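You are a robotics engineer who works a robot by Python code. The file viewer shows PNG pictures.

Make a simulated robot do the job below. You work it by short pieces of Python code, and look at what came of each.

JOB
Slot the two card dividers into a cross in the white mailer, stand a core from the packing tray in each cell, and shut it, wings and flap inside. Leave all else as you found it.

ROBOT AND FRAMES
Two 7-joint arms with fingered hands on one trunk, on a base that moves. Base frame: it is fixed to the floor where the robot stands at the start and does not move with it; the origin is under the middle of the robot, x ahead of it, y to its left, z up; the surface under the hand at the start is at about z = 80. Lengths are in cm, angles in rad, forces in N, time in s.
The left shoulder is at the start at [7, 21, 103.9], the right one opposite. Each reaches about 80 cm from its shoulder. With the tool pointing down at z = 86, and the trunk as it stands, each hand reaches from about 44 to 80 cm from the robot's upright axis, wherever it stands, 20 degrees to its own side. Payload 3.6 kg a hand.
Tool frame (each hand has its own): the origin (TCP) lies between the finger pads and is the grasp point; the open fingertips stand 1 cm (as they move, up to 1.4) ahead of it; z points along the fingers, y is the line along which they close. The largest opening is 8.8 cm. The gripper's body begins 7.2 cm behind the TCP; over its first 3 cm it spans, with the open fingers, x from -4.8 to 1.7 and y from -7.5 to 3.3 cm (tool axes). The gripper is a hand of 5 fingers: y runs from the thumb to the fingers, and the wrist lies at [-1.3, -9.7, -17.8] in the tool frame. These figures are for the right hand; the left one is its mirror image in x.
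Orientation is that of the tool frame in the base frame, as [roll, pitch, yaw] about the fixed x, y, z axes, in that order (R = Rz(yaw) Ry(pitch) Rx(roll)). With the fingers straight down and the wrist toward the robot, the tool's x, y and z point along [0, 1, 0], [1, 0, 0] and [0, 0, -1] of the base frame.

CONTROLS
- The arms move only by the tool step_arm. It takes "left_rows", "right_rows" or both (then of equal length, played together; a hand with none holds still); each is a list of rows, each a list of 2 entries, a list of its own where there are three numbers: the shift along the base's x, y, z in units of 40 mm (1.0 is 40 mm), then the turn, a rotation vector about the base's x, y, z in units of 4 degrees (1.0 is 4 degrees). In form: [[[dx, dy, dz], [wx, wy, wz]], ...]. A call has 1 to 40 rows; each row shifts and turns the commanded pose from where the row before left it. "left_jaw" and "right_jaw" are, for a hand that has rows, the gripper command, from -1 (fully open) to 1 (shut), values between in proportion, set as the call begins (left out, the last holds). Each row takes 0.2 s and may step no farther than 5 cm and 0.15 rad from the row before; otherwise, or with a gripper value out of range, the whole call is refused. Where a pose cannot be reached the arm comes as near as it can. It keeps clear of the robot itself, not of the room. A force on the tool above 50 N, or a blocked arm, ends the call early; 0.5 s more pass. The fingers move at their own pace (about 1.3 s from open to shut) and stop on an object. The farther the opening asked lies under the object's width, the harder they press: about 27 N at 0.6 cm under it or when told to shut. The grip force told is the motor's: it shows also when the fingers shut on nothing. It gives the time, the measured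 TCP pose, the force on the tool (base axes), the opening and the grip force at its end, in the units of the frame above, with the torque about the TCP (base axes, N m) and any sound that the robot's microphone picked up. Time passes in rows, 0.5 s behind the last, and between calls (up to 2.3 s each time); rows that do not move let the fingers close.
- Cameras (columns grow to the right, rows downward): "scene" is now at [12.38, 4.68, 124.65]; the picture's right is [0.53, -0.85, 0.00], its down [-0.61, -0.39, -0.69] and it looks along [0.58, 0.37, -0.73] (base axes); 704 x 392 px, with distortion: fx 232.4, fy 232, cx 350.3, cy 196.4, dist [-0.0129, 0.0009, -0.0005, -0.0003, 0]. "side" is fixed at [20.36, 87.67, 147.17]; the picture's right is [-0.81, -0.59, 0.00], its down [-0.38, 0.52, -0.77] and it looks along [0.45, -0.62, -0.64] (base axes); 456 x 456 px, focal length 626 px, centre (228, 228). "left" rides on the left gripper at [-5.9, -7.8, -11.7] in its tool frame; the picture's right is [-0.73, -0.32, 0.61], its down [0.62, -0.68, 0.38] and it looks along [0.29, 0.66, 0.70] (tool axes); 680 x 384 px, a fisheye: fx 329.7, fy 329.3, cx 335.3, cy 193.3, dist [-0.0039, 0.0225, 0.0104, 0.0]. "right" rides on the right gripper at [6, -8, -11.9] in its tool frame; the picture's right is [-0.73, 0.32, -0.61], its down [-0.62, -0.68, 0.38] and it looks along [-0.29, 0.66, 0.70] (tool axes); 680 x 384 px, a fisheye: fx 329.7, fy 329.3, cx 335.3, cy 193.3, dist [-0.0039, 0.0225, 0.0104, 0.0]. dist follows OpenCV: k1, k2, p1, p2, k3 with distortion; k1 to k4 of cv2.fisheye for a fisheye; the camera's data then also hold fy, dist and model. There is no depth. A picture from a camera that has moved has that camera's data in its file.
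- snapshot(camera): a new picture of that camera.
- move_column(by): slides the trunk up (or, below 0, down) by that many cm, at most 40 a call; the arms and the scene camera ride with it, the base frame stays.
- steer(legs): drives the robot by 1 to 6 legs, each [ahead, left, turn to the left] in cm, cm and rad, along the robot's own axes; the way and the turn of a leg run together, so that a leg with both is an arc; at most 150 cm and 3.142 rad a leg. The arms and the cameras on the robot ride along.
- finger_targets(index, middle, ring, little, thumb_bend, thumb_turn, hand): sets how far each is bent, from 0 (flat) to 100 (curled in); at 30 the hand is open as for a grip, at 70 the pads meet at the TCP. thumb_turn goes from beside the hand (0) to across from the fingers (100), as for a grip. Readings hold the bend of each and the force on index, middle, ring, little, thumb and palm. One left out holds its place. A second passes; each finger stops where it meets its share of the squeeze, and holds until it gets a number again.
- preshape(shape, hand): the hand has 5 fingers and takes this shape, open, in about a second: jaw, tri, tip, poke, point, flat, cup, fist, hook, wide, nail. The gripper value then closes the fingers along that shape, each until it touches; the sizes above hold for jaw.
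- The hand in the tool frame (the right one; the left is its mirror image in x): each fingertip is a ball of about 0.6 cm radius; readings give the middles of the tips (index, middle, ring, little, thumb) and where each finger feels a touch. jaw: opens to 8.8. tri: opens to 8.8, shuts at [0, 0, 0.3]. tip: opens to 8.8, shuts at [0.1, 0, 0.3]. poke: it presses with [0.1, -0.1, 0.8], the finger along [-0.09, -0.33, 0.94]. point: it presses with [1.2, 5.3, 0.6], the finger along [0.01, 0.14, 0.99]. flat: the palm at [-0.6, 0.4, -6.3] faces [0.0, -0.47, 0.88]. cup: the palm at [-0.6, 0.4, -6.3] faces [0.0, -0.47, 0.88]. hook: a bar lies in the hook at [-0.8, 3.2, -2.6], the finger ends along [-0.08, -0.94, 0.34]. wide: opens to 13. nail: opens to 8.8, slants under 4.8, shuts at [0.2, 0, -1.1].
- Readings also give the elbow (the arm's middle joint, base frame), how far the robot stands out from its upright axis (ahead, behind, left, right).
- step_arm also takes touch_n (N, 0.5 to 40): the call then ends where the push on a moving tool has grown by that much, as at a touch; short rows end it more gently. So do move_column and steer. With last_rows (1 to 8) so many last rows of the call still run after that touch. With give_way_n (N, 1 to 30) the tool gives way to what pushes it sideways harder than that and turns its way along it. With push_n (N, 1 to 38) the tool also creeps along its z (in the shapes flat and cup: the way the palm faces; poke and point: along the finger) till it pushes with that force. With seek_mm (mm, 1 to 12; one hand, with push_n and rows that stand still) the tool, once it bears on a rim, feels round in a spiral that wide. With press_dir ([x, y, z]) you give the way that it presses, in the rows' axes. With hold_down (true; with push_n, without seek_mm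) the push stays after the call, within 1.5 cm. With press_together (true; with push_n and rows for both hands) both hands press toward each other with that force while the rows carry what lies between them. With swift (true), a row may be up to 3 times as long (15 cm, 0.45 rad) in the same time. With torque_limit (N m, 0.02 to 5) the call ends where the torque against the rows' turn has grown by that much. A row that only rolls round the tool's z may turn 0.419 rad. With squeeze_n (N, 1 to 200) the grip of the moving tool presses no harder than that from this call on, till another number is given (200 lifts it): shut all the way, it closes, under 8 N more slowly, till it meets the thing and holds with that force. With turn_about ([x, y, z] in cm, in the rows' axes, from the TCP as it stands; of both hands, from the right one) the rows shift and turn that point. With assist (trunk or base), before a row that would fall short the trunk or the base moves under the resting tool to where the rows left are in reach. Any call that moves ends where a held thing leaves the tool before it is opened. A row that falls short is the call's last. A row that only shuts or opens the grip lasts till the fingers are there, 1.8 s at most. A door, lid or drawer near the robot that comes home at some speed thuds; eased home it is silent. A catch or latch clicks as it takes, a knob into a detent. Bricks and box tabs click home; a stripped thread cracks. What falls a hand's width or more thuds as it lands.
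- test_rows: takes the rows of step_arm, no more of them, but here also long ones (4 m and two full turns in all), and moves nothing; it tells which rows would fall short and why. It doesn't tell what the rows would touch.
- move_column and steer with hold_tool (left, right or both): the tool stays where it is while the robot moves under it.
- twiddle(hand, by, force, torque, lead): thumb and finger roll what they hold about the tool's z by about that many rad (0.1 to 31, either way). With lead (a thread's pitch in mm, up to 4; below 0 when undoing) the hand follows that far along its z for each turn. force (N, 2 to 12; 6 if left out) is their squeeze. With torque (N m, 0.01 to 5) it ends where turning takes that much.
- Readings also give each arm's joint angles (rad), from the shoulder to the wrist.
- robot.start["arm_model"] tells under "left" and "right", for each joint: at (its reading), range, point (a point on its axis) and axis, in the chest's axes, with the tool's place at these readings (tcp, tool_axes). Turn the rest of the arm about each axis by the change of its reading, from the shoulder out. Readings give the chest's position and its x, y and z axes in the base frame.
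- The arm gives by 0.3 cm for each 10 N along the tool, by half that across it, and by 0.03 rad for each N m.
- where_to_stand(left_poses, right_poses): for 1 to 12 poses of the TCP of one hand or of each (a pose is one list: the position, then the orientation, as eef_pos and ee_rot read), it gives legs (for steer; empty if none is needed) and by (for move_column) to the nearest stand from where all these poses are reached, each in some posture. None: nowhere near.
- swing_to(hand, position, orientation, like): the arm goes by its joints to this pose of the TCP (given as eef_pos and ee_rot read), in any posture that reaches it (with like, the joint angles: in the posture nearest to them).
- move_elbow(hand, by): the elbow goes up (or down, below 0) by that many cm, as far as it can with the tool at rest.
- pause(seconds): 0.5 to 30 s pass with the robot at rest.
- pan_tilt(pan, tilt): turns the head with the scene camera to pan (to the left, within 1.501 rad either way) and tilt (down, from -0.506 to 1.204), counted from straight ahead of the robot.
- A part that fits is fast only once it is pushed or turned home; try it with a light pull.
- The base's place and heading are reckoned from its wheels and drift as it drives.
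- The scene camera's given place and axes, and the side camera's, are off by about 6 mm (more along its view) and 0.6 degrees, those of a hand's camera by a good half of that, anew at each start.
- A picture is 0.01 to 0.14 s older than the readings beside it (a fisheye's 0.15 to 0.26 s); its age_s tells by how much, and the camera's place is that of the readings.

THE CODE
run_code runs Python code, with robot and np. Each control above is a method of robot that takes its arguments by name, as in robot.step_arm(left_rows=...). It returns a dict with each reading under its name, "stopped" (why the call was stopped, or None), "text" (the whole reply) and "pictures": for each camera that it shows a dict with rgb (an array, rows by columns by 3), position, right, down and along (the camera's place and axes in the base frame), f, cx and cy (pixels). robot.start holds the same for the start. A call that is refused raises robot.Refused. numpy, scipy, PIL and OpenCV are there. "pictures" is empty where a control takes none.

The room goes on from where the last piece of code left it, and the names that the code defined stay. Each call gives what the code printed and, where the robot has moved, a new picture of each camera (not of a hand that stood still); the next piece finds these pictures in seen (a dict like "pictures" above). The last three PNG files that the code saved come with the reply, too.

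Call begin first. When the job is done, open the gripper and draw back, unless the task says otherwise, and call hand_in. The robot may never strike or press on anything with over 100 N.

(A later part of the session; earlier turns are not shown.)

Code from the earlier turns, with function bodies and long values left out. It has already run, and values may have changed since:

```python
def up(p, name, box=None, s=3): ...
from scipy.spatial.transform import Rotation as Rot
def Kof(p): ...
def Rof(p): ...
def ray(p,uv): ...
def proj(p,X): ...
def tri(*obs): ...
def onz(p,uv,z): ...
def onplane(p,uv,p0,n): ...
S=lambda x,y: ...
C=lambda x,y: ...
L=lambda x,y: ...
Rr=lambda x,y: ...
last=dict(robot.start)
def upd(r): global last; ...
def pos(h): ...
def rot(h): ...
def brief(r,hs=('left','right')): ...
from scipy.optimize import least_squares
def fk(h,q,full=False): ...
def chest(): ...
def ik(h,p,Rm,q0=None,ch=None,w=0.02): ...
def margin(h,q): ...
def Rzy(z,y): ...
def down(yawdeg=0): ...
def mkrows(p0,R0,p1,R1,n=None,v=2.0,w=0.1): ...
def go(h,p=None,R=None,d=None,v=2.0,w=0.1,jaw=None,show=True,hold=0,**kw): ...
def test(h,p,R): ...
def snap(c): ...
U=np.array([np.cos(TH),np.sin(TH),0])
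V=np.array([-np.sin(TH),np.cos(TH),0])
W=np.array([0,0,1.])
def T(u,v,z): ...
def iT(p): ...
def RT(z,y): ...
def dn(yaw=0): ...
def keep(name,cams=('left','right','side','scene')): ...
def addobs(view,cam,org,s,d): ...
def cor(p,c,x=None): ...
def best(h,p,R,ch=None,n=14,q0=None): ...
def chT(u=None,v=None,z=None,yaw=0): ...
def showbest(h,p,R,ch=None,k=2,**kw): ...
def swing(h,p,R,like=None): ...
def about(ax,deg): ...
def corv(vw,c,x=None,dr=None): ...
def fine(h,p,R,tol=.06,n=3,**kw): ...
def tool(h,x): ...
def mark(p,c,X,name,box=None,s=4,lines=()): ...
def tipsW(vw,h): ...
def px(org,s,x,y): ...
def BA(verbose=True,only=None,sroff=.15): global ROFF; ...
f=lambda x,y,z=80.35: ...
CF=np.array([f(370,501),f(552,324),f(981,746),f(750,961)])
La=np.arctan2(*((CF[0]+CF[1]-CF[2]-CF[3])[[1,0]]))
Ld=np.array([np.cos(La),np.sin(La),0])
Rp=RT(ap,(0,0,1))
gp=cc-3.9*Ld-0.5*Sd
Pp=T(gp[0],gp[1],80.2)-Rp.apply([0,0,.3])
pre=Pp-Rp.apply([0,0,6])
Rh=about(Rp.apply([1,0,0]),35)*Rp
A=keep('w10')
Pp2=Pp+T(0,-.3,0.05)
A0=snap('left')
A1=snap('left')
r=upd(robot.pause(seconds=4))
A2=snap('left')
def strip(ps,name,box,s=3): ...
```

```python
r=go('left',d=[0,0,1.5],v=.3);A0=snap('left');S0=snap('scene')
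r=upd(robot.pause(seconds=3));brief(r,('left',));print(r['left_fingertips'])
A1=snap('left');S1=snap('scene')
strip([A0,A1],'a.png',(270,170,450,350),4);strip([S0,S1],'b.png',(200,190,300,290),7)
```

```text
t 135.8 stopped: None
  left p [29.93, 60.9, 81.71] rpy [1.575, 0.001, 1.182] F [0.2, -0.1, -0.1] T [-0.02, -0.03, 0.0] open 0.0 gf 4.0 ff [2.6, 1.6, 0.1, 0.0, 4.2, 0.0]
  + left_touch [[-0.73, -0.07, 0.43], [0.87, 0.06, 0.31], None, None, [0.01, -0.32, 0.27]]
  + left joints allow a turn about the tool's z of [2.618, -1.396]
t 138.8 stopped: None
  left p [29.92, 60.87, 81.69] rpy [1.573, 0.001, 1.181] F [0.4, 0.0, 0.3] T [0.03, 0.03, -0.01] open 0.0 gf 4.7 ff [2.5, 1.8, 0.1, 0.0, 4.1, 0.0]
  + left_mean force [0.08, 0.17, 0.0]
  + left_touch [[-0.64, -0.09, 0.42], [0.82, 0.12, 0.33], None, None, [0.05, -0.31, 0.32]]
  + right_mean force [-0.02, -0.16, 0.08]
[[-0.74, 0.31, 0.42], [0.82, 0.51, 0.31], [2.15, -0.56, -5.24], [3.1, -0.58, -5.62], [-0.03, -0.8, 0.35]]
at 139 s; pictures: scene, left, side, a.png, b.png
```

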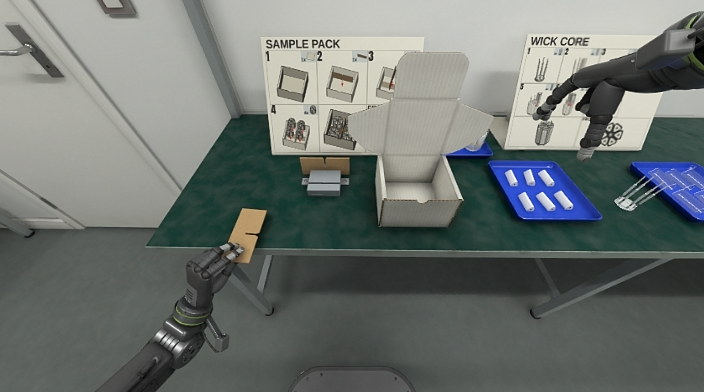

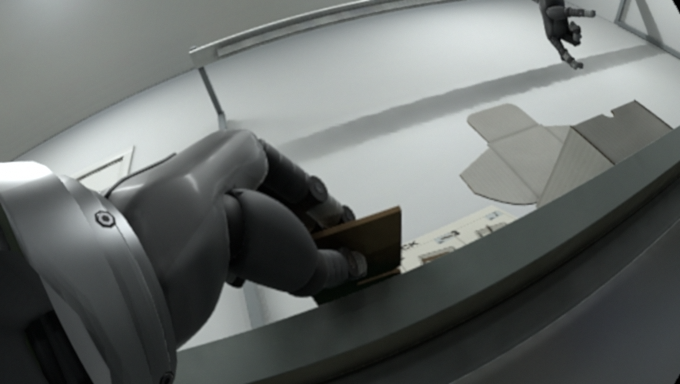

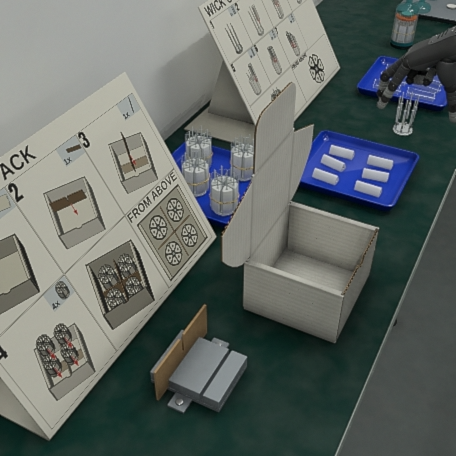

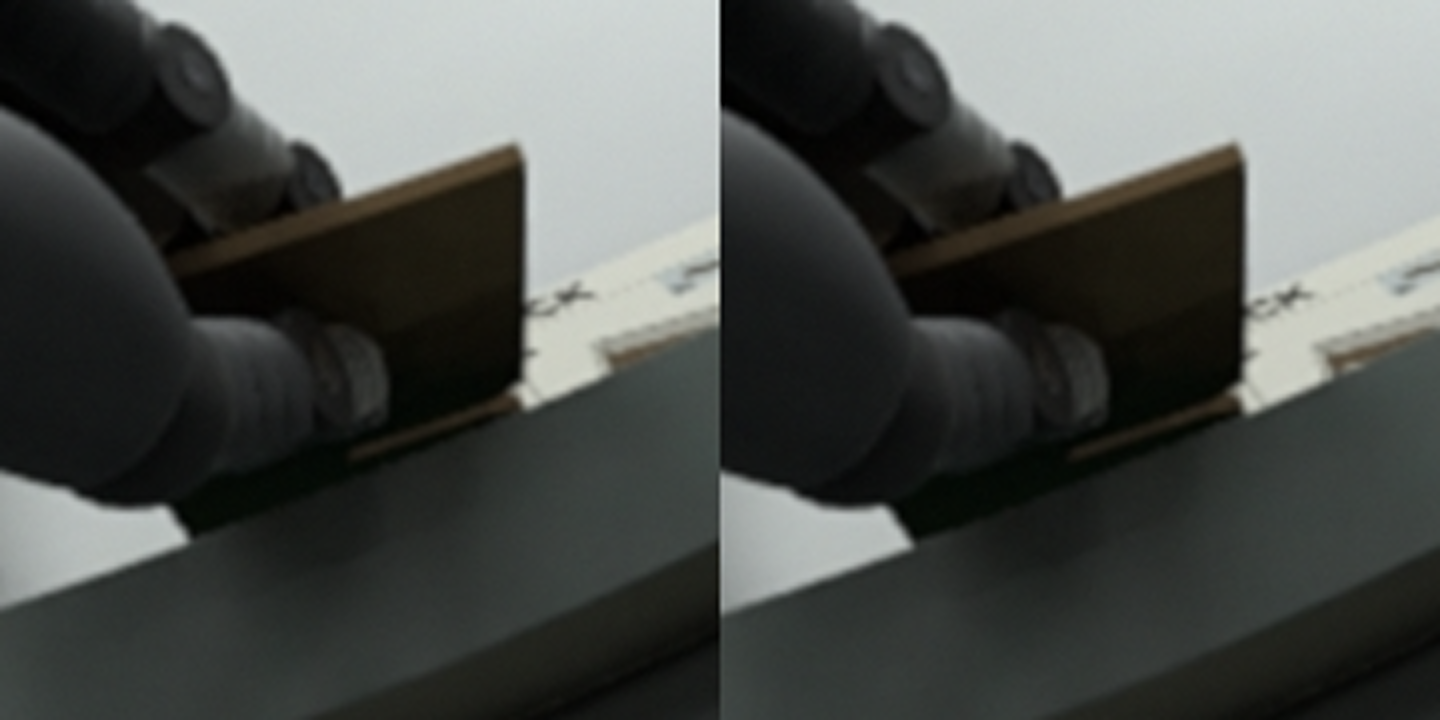

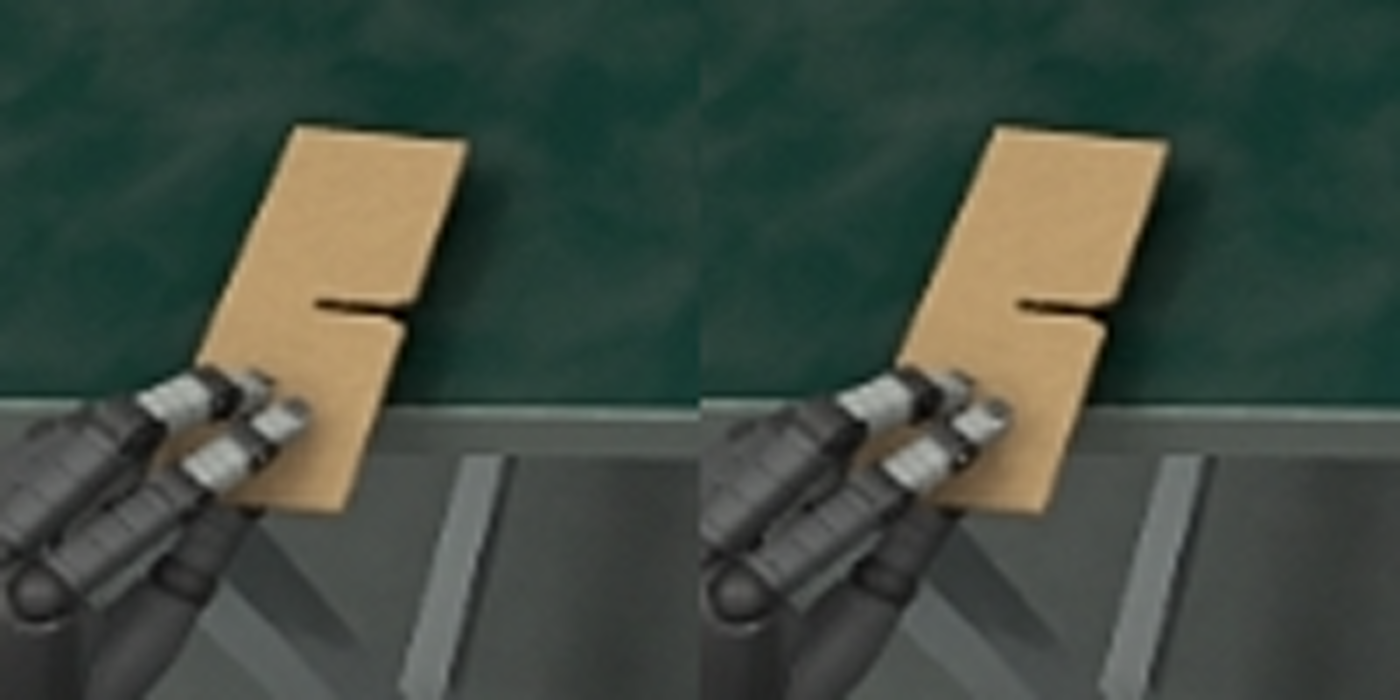

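```python
go('left',T(42,54.6,85),Rp,v=.7)
r=upd(robot.move_column(by=6));print(r['stopped'],iT(pos('left')),r['left_finger forces'])
go('left',T(49,54,91),about(T(*Ld),20)*Rp,v=.8,w=.06)
Rs0=about(W,-1.3-np.degrees(La))*about(T(*Ld),90)*Rp
test('left',T(54,52,91),Rs0)
go('left',T(54,52,91),Rs0,v=.8,w=.06)
print(last['left_joint angles'],iT(last['left_elbow']))
A=keep('w11');up(A['left'],'a.png',(240,104,520,384),4);up(A['scene'],'b.png',(200,130,360,290),6)
```

```text
t 140.5 stopped: None
  left p [32.06, 61.17, 85.15] rpy [1.57, -0.002, 1.183] F [-0.4, 0.3, -0.1] T [-0.01, 0.02, 0.0] open 0.0 gf 4.3 ff [2.5, 1.8, 0.0, 0.0, 4.0, 0.0]
  + left_touch [[-0.76, -0.15, 0.39], [0.75, 0.05, 0.28], None, None, [-0.01, -0.34, 0.32]]
  + left joints allow a turn about the tool's z of [2.618, -1.222]
None [42.1  54.54 91.17] [2.4, 1.7, 0.0, 0.0, 4.2, 0.0]
t 144.1 stopped: None
  left p [38.83, 61.71, 90.75] rpy [1.744, -0.306, 1.146] F [-0.4, 0.0, -0.3] T [-0.02, 0.01, -0.01] open 0.0 gf 3.7 ff [2.4, 1.8, 0.0, 0.0, 4.2, 0.0]
  + left_touch [[-0.73, -0.07, 0.43], [0.78, 0.11, 0.3], None, None, [-0.09, -0.28, 0.3]]
  + left joints allow a turn about the tool's z of [2.967, -1.396]
every row is in reach
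left fingertips at the last pose, as now bent (base frame): [[44.2, 60.3, 90.2], [44.8, 60.2, 91.6], [40.5, 60.6, 95.4], [40.6, 60.7, 96.4], [44.3, 61.5, 90.9]]
t 148.9 stopped: None
  left p [44.18, 60.59, 91.0] rpy [-3.131, -1.08, 0.142] F [-0.4, 0.0, -1.3] T [-0.01, 0.0, 0.0] open 0.0 gf 4.7 ff [2.2, 1.7, 0.0, 0.0, 4.0, 0.0]
  + left_touch [[-0.75, -0.12, 0.34], [0.85, 0.13, 0.32], None, None, [-0.04, -0.28, 0.29]]
  + left joints allow a turn about the tool's z of [2.618, 0.0]
[1.653, 1.365, -2.005, 2.262, 0.323, -0.213, -0.171] [ 19.97  82.65 109.24]
at 149 s; pictures: scene, right, left, side, a.png, b.png
```

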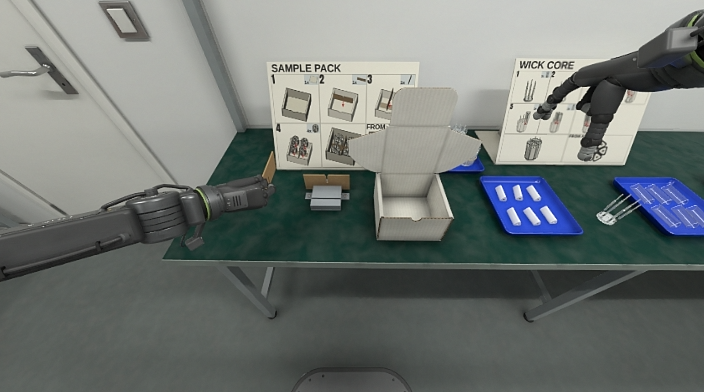

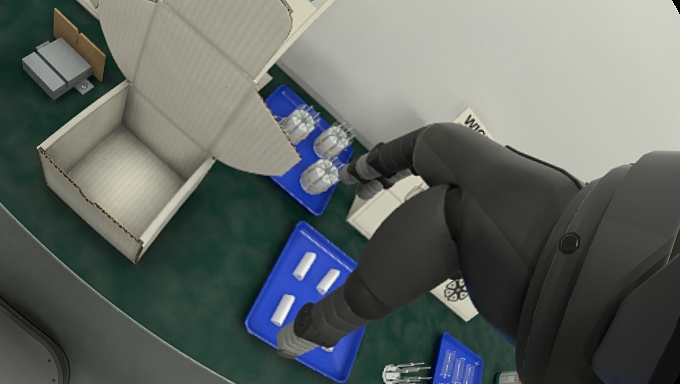

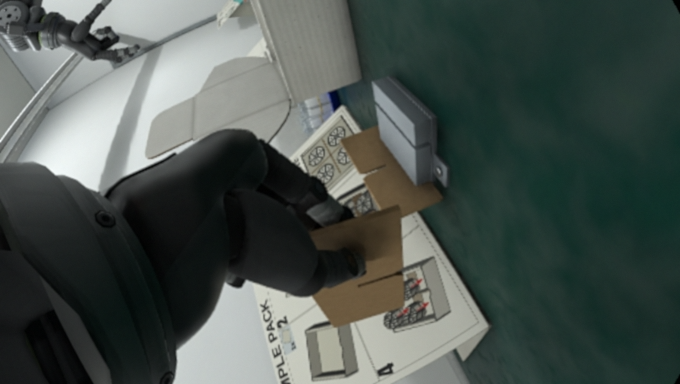

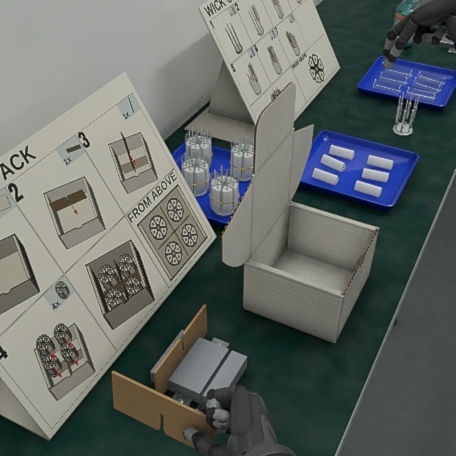

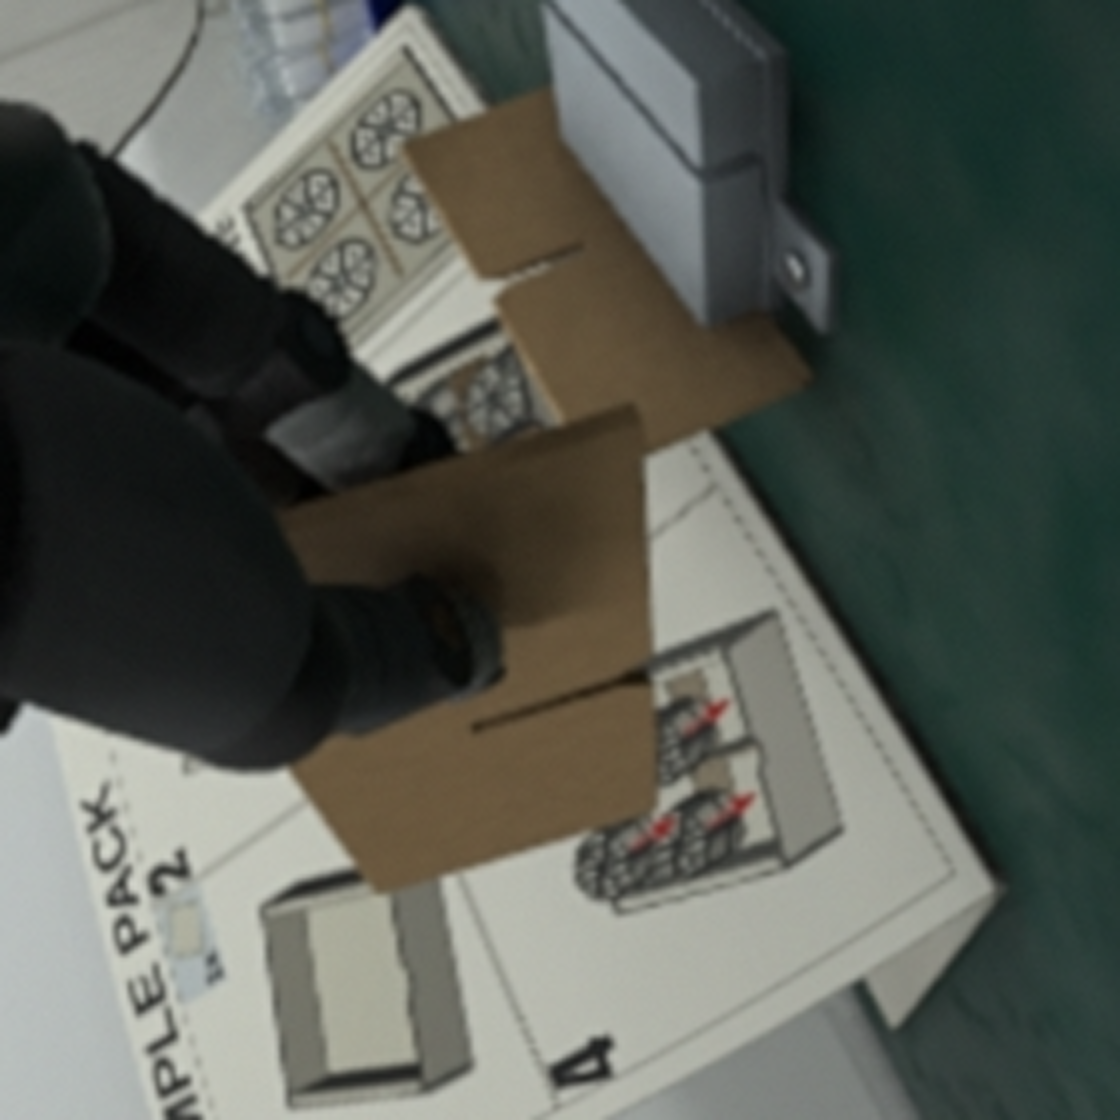

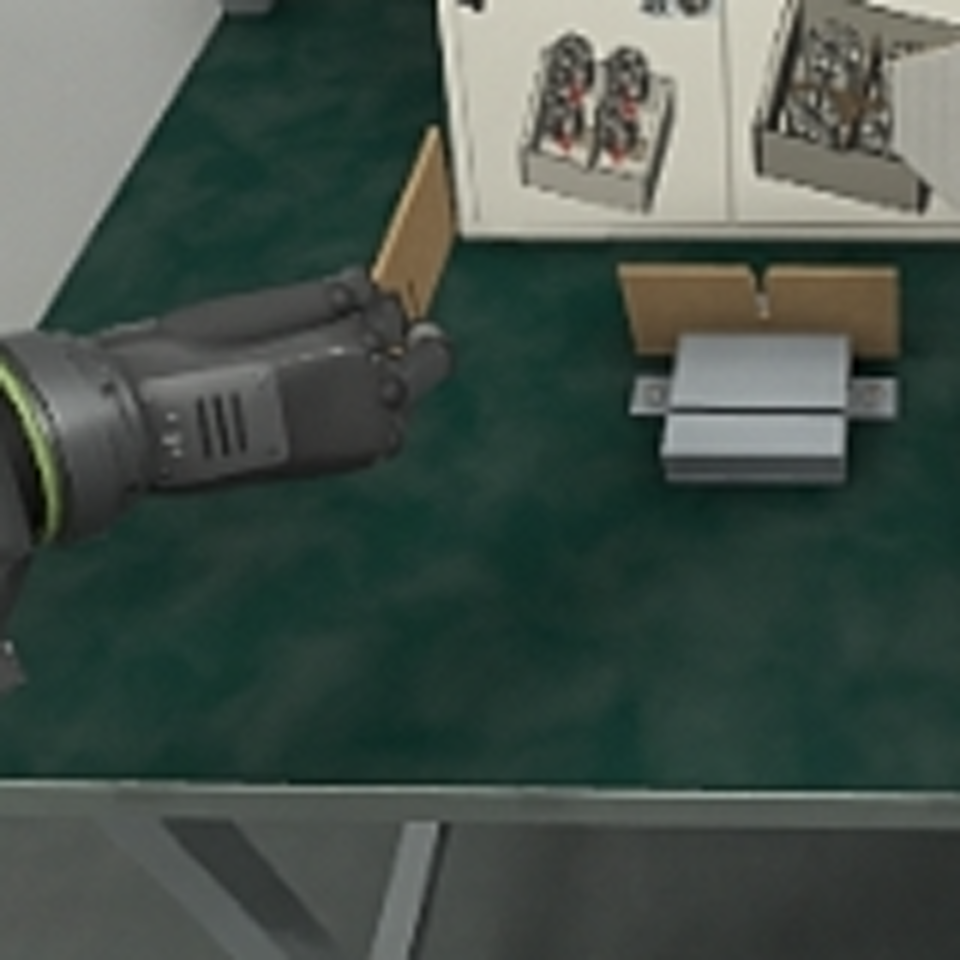

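```python
go('left',T(56,46,92.5),Rs0,v=1)
go('left',T(59.6,39.2,92),Rs0,v=1)
print(last['left_joint angles'],iT(last['left_elbow']))
A=keep('w12');up(A['left'],'a.png',(270,150,500,380),5);up(A['side'],'b.png',(120,240,290,420),6);up(A['scene'],'c.png',(270,130,390,230),8)
```

```text
t 150.7 stopped: None
  left p [47.05, 55.21, 92.51] rpy [3.132, -1.087, 0.166] F [0.4, 0.0, -0.6] T [0.0, 0.04, -0.04] open 0.0 gf 3.7 ff [2.3, 1.7, 0.0, 0.1, 4.0, 0.0]
  + left_touch [[-0.71, -0.13, 0.28], [0.75, 0.03, 0.27], None, None, [-0.14, -0.31, 0.27]]
  + left joints allow a turn about the tool's z of [2.967, -2.793]
t 152.8 stopped: None
  left p [51.89, 48.77, 92.07] rpy [-3.131, -1.077, 0.137] F [0.0, 0.2, -0.3] T [0.0, -0.01, 0.0] open 0.0 gf 4.4 ff [3.2, 1.8, 0.0, 0.0, 4.9, 0.0]
  + left_touch [[-0.62, -0.15, 0.33], [0.82, 0.07, 0.27], None, None, [0.03, -0.29, 0.29]]
  + left joints allow a turn about the tool's z of [3.142, -2.618]
[1.559, 0.878, -1.847, 2.101, 0.222, -0.504, 0.096] [ 32.83  74.91 109.29]
at 153 s; pictures: scene, left, side, a.png, b.png, c.png
```

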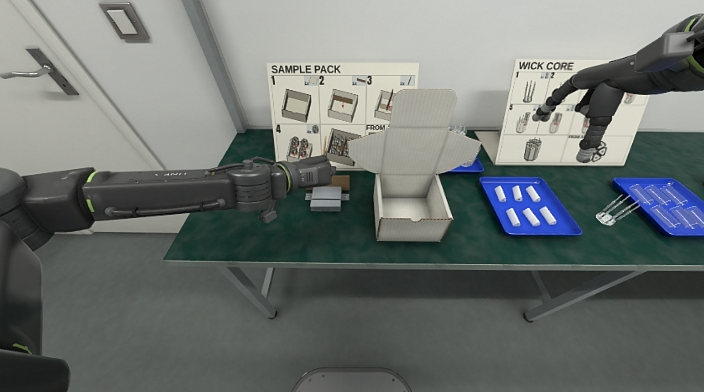

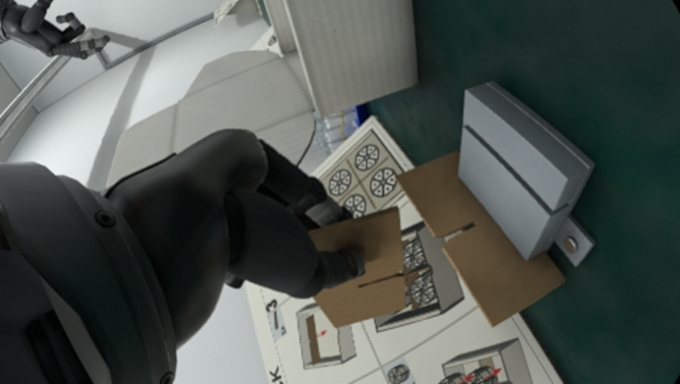

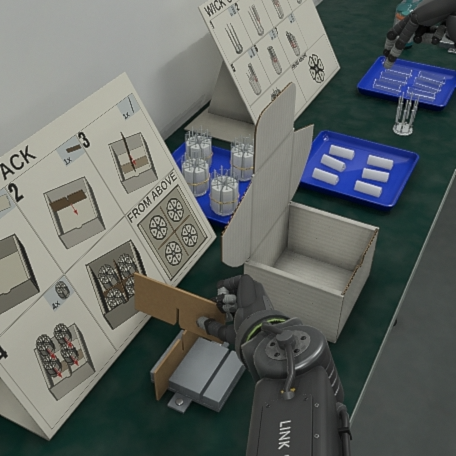

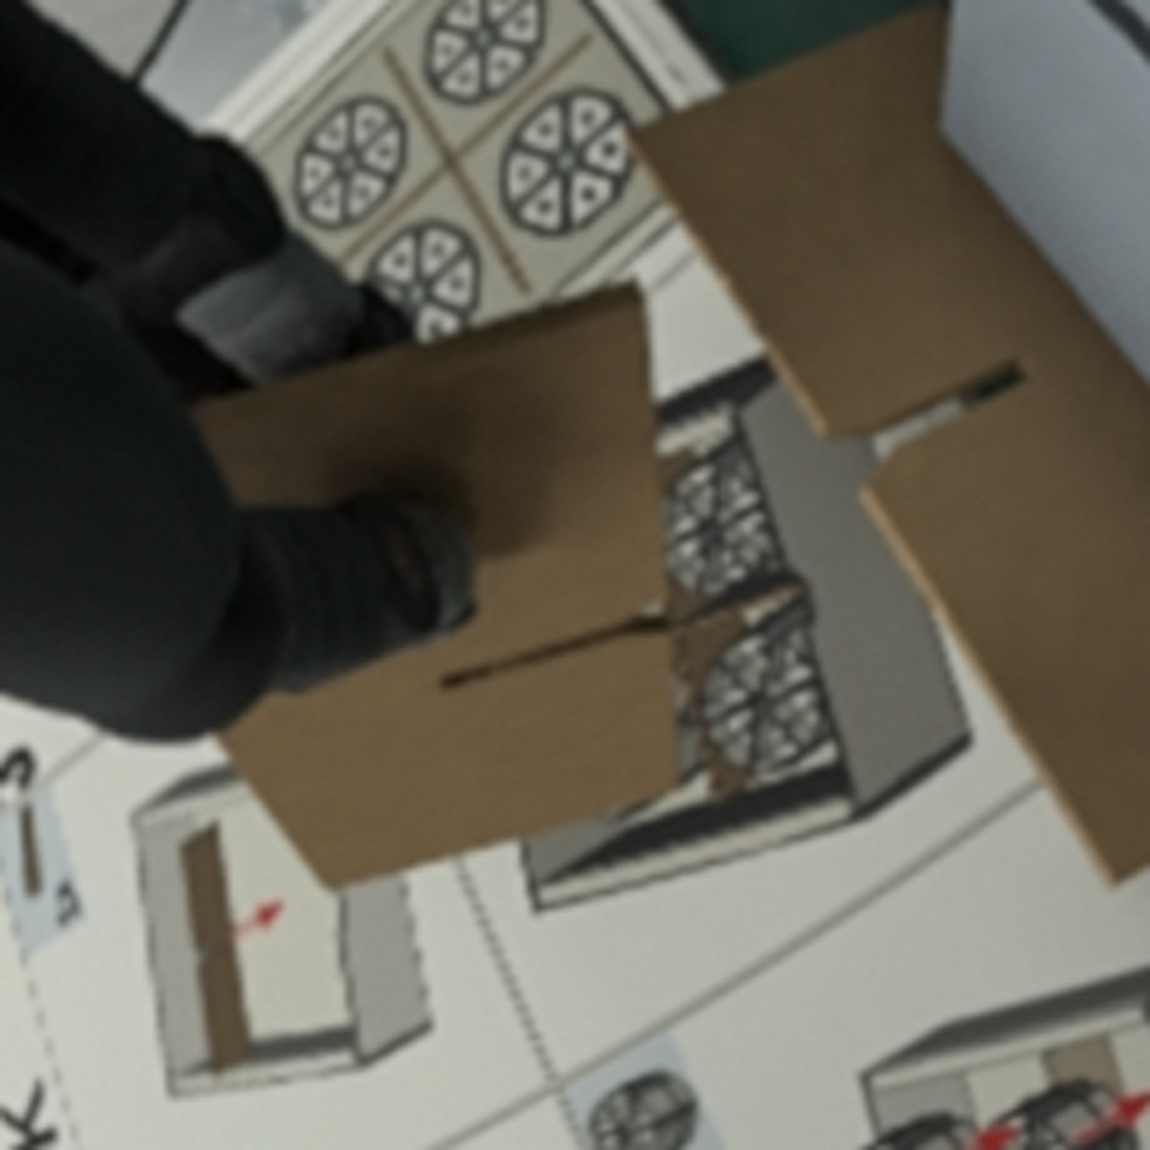

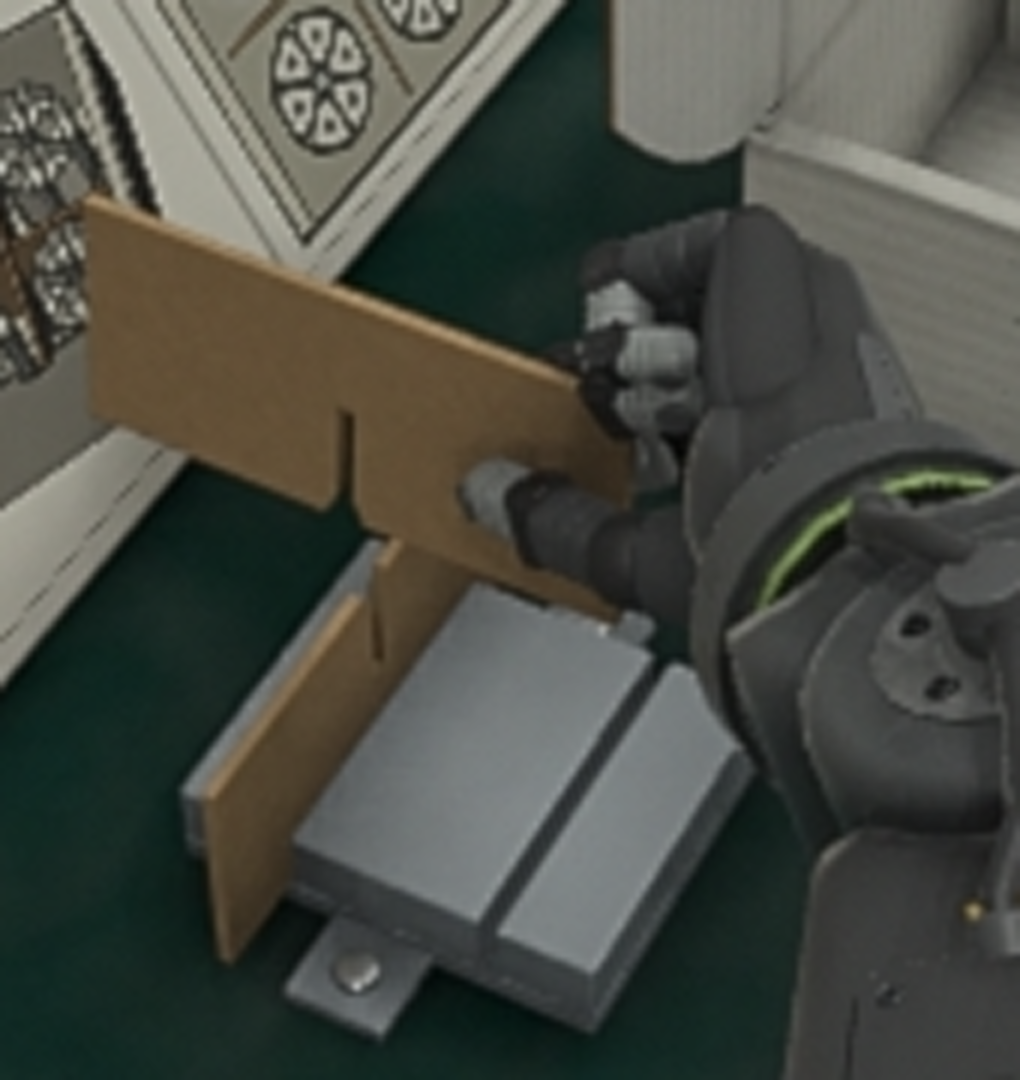

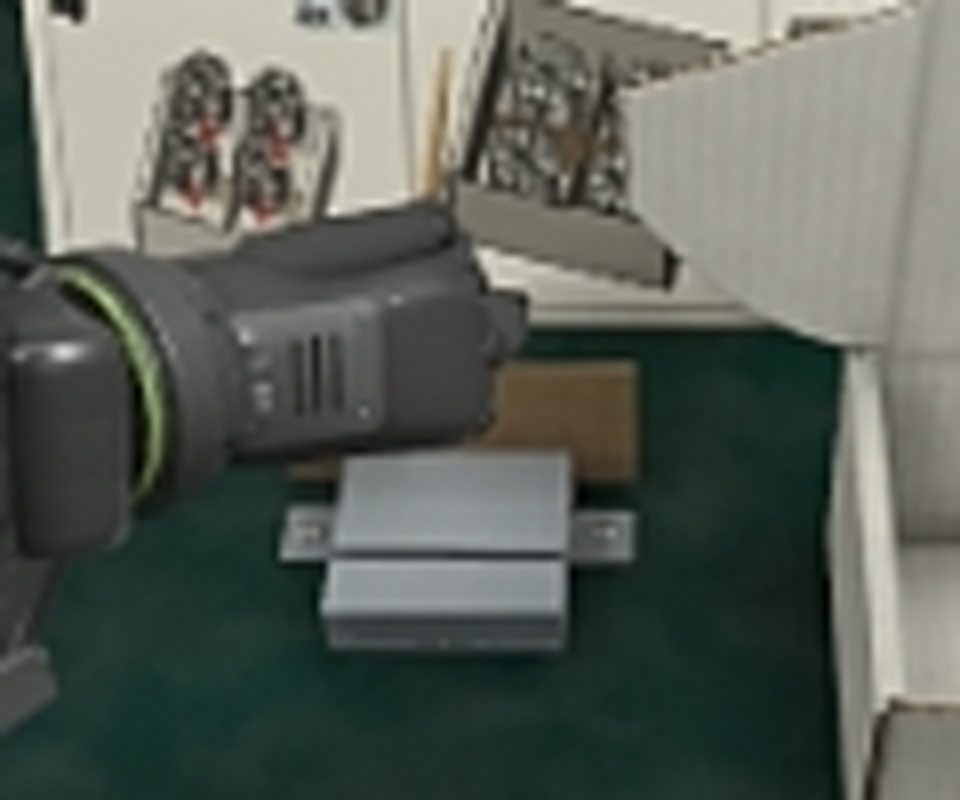

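```python
addobs('w12','left',(270,150),5,dict(B_TR=(630,128),B_SR=(824,436),B_SL=(866,490),B_TL=(1113,885)))
addobs('w12','left',(0,0),1,dict(kLb=(595,166),kRb=(493,81),B_BL=(565,281)))
addobs('w12','side',(120,240),6,dict(B_TL=(211,795),B_BL=(230,963),B_SL=(358,595),B_SR=(383,563),kL=(594,973),kLb=(592,1033),scr=(355,970)))
addobs('w12','scene',(270,130),8,dict(B_TR=(637,362),kL=(322,610),kR=(567,610),kLb=(326,648),kRb=(566,650)))
BA(only=('B','k'))
HL,HS,HT=6.22,2.78,.14
def fitcard(obs,R0,p0,verbose=True):
    def f(x):
        R=Rot.from_rotvec(x[3:])*R0
        return np.concatenate([(proj(p,p0+x[:3]+R.apply(X))[0]-uv)*w for p,X,uv,w in obs])
    s=least_squares(f,np.zeros(6));
    if verbose: print('res',s.fun,'sd',np.sqrt(np.diag(np.linalg.inv(s.jac.T@s.jac)))*.6*np.array([1,1,1,57,57,57]))
    return p0+s.x[:3],Rot.from_rotvec(s.x[3:])*R0
# card frame: x along length (away), y to the left (thumb side), z up (slot at -z)
pl=cor(A['left'],'left');ps=cor(A['side'],'side');pc=cor(A['scene'],'scene')
l=lambda X,x,y:(pl,X,px((270,150),5,x,y),1);s_=lambda X,x,y:(ps,X,px((120,240),6,x,y),1)
ob=[l((-HL,HT,-HS),643,305),l((-HL,-HT,-HS),637,283),l((HL,HT,-HS),678,785),l((HL,HT,HS),332,890),l((0,HT,.05),440,685),l((-.5,HT,-HS),665,603),l((.5,HT,-HS),668,630),
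    s_((HL,HT,HS),88,203),s_((HL,HT,-HS),93,415),s_((0,HT,.05),347,411),s_((.5,HT,-HS),327,512),s_((-.5,HT,-HS),363,528),(pc,(HL,0,HS),px((270,130),8,446,47),1)]
R0=Rot.from_euler('z',10,degrees=True)
cp,cR=fitcard(ob,R0,T(64,39,91))
print('card centre',iT(cp),'rpy vs bench',(R0.inv()*cR).as_euler('xyz',degrees=True),'mouth',iT(cp+cR.apply([0,0,-HS])))
print('in tool',rot('left').inv().apply(cp-pos('left')), 'thumb contact in card',cR.inv().apply(tool('left',[0,-.3,.3])-cp))
```

```text
rms 0.6796665601531889 {'v': (array([-0.04,  0.04]), np.float64(-0.06614060013703058))} ROFF [-0.06  0.08 -0.03] tipres [-0.67 -0.12 -0.18  0.48  0.46 -0.38]
left [-0.14  0.01 -0.94] [ 0.16 -0.02 -0.24] sd [0.07 0.08 0.1 ]
right [-0.12  0.19 -0.29] [ 0.21 -0.13 -0.04] sd [0.08 0.08 0.18]
side [-0.83 -0.28 -0.01] [ 0.15 -0.57  0.15] sd [0.51 0.5  0.38]
scene [-0.06  0.14  0.71] [ 0.14 -0.04 -0.18] sd [0.44 0.44 0.58]
B_BL [63.74 44.91 80.54] [0.1  0.08 0.09]
B_SL [63.61 39.15 86.1 ] [0.09 0.08 0.07]
B_SR [63.59 38.16 86.13] [0.1  0.08 0.07]
B_TL [63.82 44.86 86.05] [0.09 0.08 0.07]
B_TR [63.5  32.41 86.09] [0.1  0.09 0.08]
kL [56.23 42.71 82.1 ] [0.09 0.08 0.08]
kLb [56.27 42.75 80.05] [0.08 0.08 0.06]
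kR [56.15 34.78 82.04] [0.09 0.09 0.08]
kRb [56.14 34.81 80.04] [0.09 0.08 0.06]
res [ 0.32  0.54 -0.52  0.21  0.43  0.73 -0.64  0.41  0.34  0.05  0.6  -1.32
  0.5   0.47 -0.12 -0.05  0.09 -0.23  0.59 -0.28  0.09 -0.81  1.12 -0.66
  0.76  0.61] sd [0.04 0.02 0.02 0.5  0.18 0.22]
card centre [63.62 38.88 91.62] rpy vs bench [ 7.4   0.6  -1.19] mouth [63.6  39.24 88.87]
in tool [1.53 0.02 3.78] thumb contact in card [-3.79  0.38  0.22]
at 153 s; pictures: none, as the robot has not moved
```

```python
cT=rot('left').inv().apply(cp-pos('left'));cTR=rot('left').inv()*cR
def cardto(c,R):
    Rt=R*cTR.inv();return c-Rt.apply(cT),Rt
Rc=Rot.from_euler('z',10-1.47,degrees=True)
p,R=cardto(T(63.64,38.65,86.1+HS+1.5),Rc);go('left',p,R,v=.6,w=.04)
p,R=cardto(T(63.64,38.65,86.1+HS+.4),Rc);go('left',p,R,v=.4,w=.04);fine('left',p,R,n=1)
A=keep('w13')
def cardlines(c,R,up_=False):
    g=1 if not up_ else -1
    o=[(-HL,HS),(HL,HS),(HL,-HS),(.5,-HS),(.17,-HS+.6),(.17,.05),(-.17,.05),(-.17,-HS+.6),(-.5,-HS),(-HL,-HS)]
    X=[c+R.apply([a,HT,g*b]) for a,b in o];return [(X[i],X[(i+1)%len(X)]) for i in range(len(X))]
rear=(T(63.64,38.65,86.1-HS),Rot.from_euler('z',90+10-1.47,degrees=True))
def heldpose(): return tool('left',cT),rot('left')*cTR
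up(A['left'],'a.png',(320,200,480,340),7);up(A['side'],'b.png',(130,280,250,410),8)
mark(A['left'],'left',[],'c.png',(320,200,480,340),7,lines=cardlines(*heldpose())+cardlines(*rear,True))
```

```text
t 154.2 stopped: None
  left p [51.96, 48.83, 90.78] rpy [2.875, -1.073, 0.38] F [0.1, -0.2, 0.1] T [0.0, 0.02, 0.0] open 0.0 gf 4.1 ff [3.0, 1.7, 0.0, 0.0, 4.9, 0.0]
  + left_touch [[-0.69, -0.15, 0.28], [0.77, 0.12, 0.34], None, None, [0.02, -0.34, 0.26]]
  + left joints allow a turn about the tool's z of [0.873, -2.618]
t 155.1 stopped: None
  left p [51.97, 48.56, 89.75] rpy [2.871, -1.073, 0.383] F [-0.2, -0.2, 0.5] T [0.03, -0.01, -0.03] open 0.0 gf 4.3 ff [3.0, 1.8, 0.1, 0.1, 4.9, 0.0]
  + left_touch [[-0.58, -0.03, 0.29], [0.88, 0.11, 0.33], None, None, [-0.03, -0.29, 0.31]]
  + left joints allow a turn about the tool's z of [0.873, -2.443]
left at [59.55 38.9  89.79] err [-0.03  0.04  0.12] ang [-0.29  0.01  0.21]
at 156 s; pictures: scene, left, side, a.png, b.png, c.png
```

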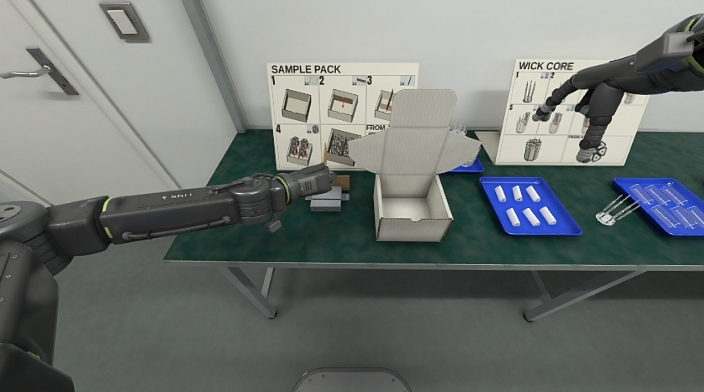

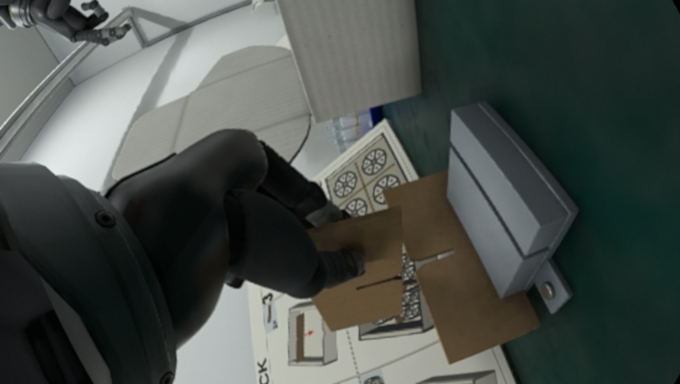

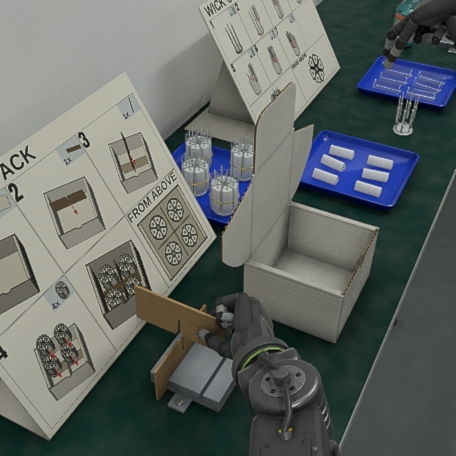

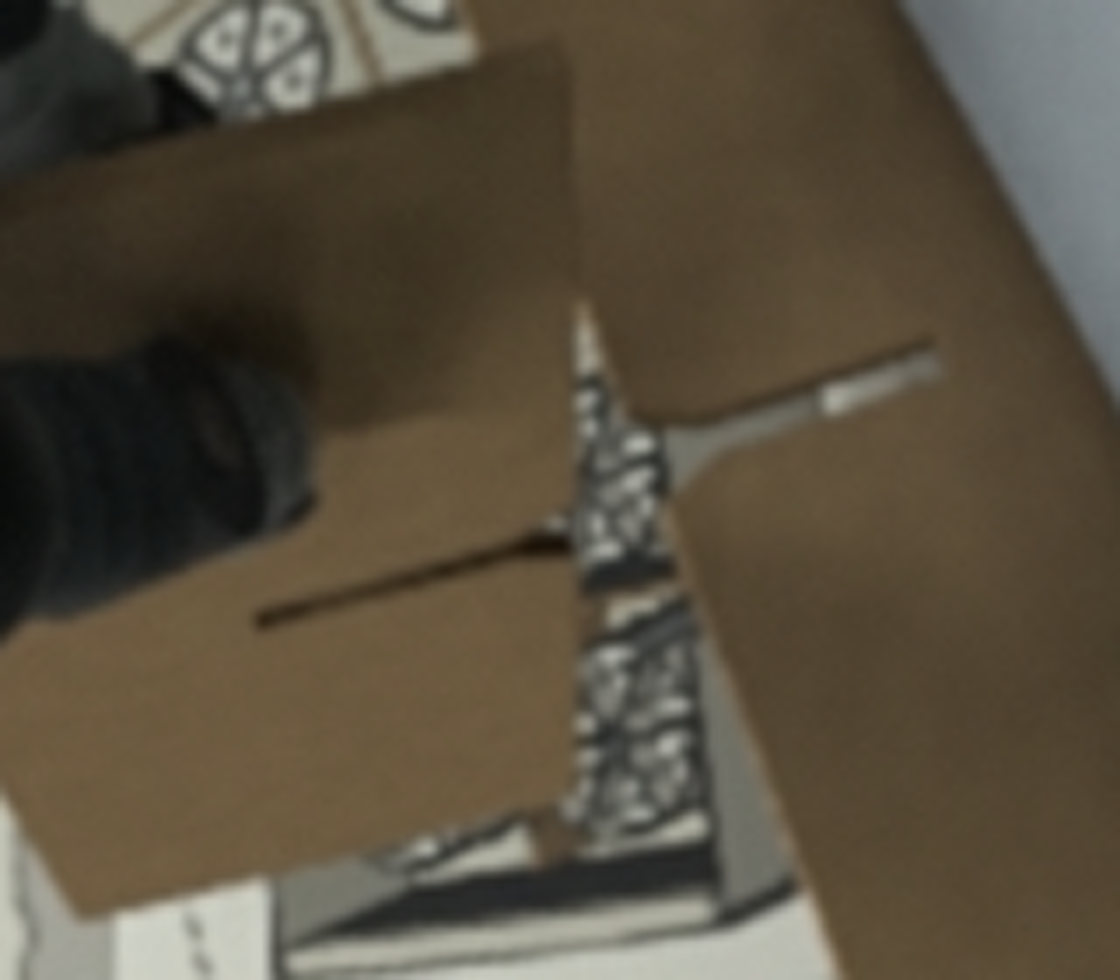

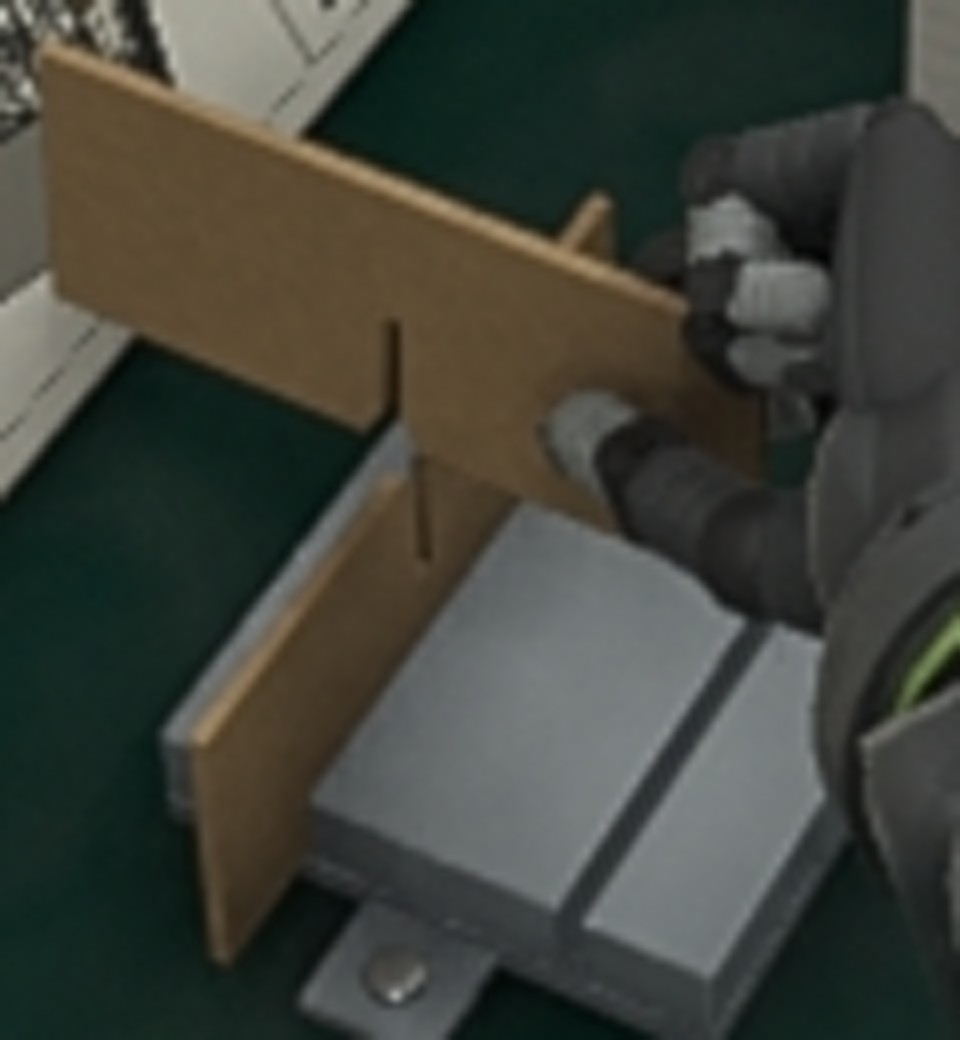

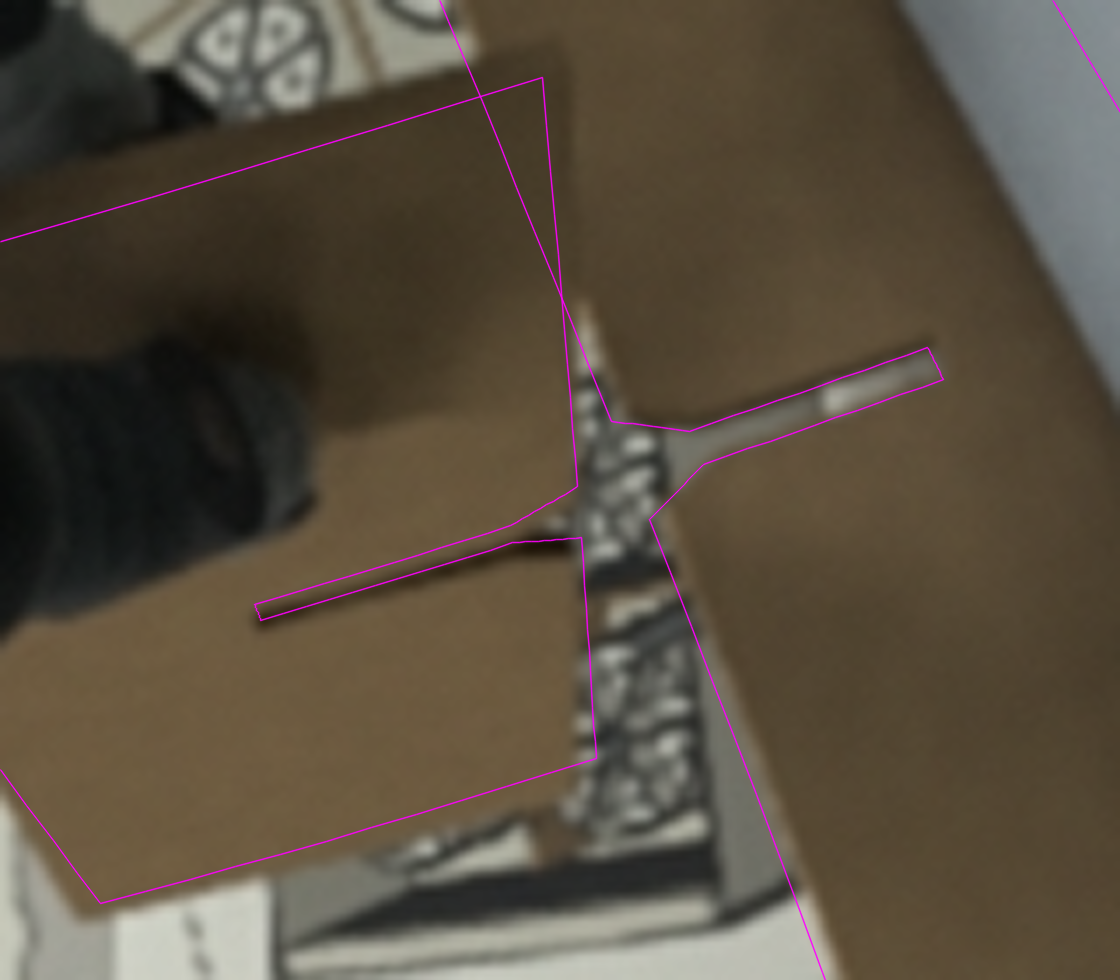

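```python
pl=cor(A['left'],'left');ps=cor(A['side'],'side')
l=lambda X,x,y:(pl,X,px((320,200),7,x,y),1);s_=lambda X,x,y:(ps,X,px((130,280),8,x,y),1)
ob=[l((-HL,HT,-HS),572,68),l((-HL,-HT,-HS),563,38),l((HL,HT,-HS),575,793),l((HL,HT,HS),83,920),l((0,HT,.05),257,622),l((-.5,HT,-HS),578,512),l((.5,HT,-HS),578,556),
    s_((HL,HT,HS),43,55),s_((HL,HT,-HS),52,293),s_((0,HT,.05),390,321),s_((.5,HT,-HS),366,433),s_((-.5,HT,-HS),420,455)]
cp,cR=fitcard(ob,R0,T(64,39,89))
print('card centre',iT(cp),'rpy vs bench',(R0.inv()*cR).as_euler('xyz',degrees=True),'mouth',iT(cp+cR.apply([0,0,-HS])))
for q in [(638,422),(672,500),(940,362)]: print(iT(onplane(pl,px((320,200),7,*q),T(63.5,38.65,0),U)))
for q,z in [((203,735),86.1),((600,197),86.1),((390,482),86.1)]: print(iT(onz(ps,px((130,280),8,*q),z)))
print(iT(onplane(ps,px((130,280),8,428,560),T(63.5,38.65,0),V)))
cT=rot('left').inv().apply(cp-pos('left'));cTR=rot('left').inv()*cR;print(cT)
```

```text
res [ 0.3   0.53 -0.36  0.22  0.6   0.32 -0.71  0.62  0.09 -0.26  0.4  -1.07
  0.41  0.4  -0.08 -0.43  0.44  0.43  0.73 -0.41  0.08 -0.69  0.31 -0.5 ] sd [0.04 0.02 0.01 0.5  0.19 0.23]
card centre [63.68 38.73 89.42] rpy vs bench [ 1.29 -2.48  0.14] mouth [63.8  38.79 86.64]
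[63.5  38.24 85.88]
[63.5  39.06 85.86]
[63.5  38.66 83.23]
[63.8 44.8 86.1]
[63.55 32.46 86.1 ]
[63.68 39.33 86.1 ]
[63.49 38.65 83.56]
[ 1.58 -0.02  3.84]
at 156 s; pictures: none, as the robot has not moved
```

```python
p,R=cardto(T(63.63,38.66,86.1+HS+.3),Rc);go('left',p,R,v=.3,w=.03)
p,R=cardto(T(63.63,38.66,86.1+HS-1.0),Rc);r=go('left',p,R,v=.15,w=.03,touch_n=2)
print(iT(heldpose()[0]))
A=keep('w14',('left','side'))
up(A['side'],'b.png',(130,280,250,410),8)
mark(A['left'],'left',[],'c.png',(320,200,480,340),7,lines=cardlines(*heldpose())+cardlines(*rear,True))
```

```text
t 156.4 stopped: None
  left p [51.9, 48.54, 89.65] rpy [2.85, -1.033, 0.369] F [-0.1, -0.7, 0.6] T [0.0, 0.0, 0.03] open 0.0 gf 3.8 ff [3.0, 1.9, 0.1, 0.0, 5.0, 0.0]
  + left_touch [[-0.73, -0.13, 0.24], [0.8, 0.16, 0.33], None, None, [0.08, -0.37, 0.3]]
  + left joints allow a turn about the tool's z of [0.873, -2.269]
t 158.8 stopped: None
  left p [51.86, 48.78, 88.28] rpy [2.874, -1.024, 0.348] F [-0.2, 0.1, 0.3] T [0.04, 0.02, -0.02] open 0.0 gf 3.7 ff [2.9, 1.6, 0.1, 0.0, 4.5, 0.0]
  + left_touch [[-0.69, -0.09, 0.33], [0.81, 0.22, 0.39], None, None, [-0.02, -0.32, 0.28]]
  + left joints allow a turn about the tool's z of [0.873, -2.269]
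[63.64 38.74 87.7 ]
at 159 s; pictures: scene, left, side, b.png, c.png
```

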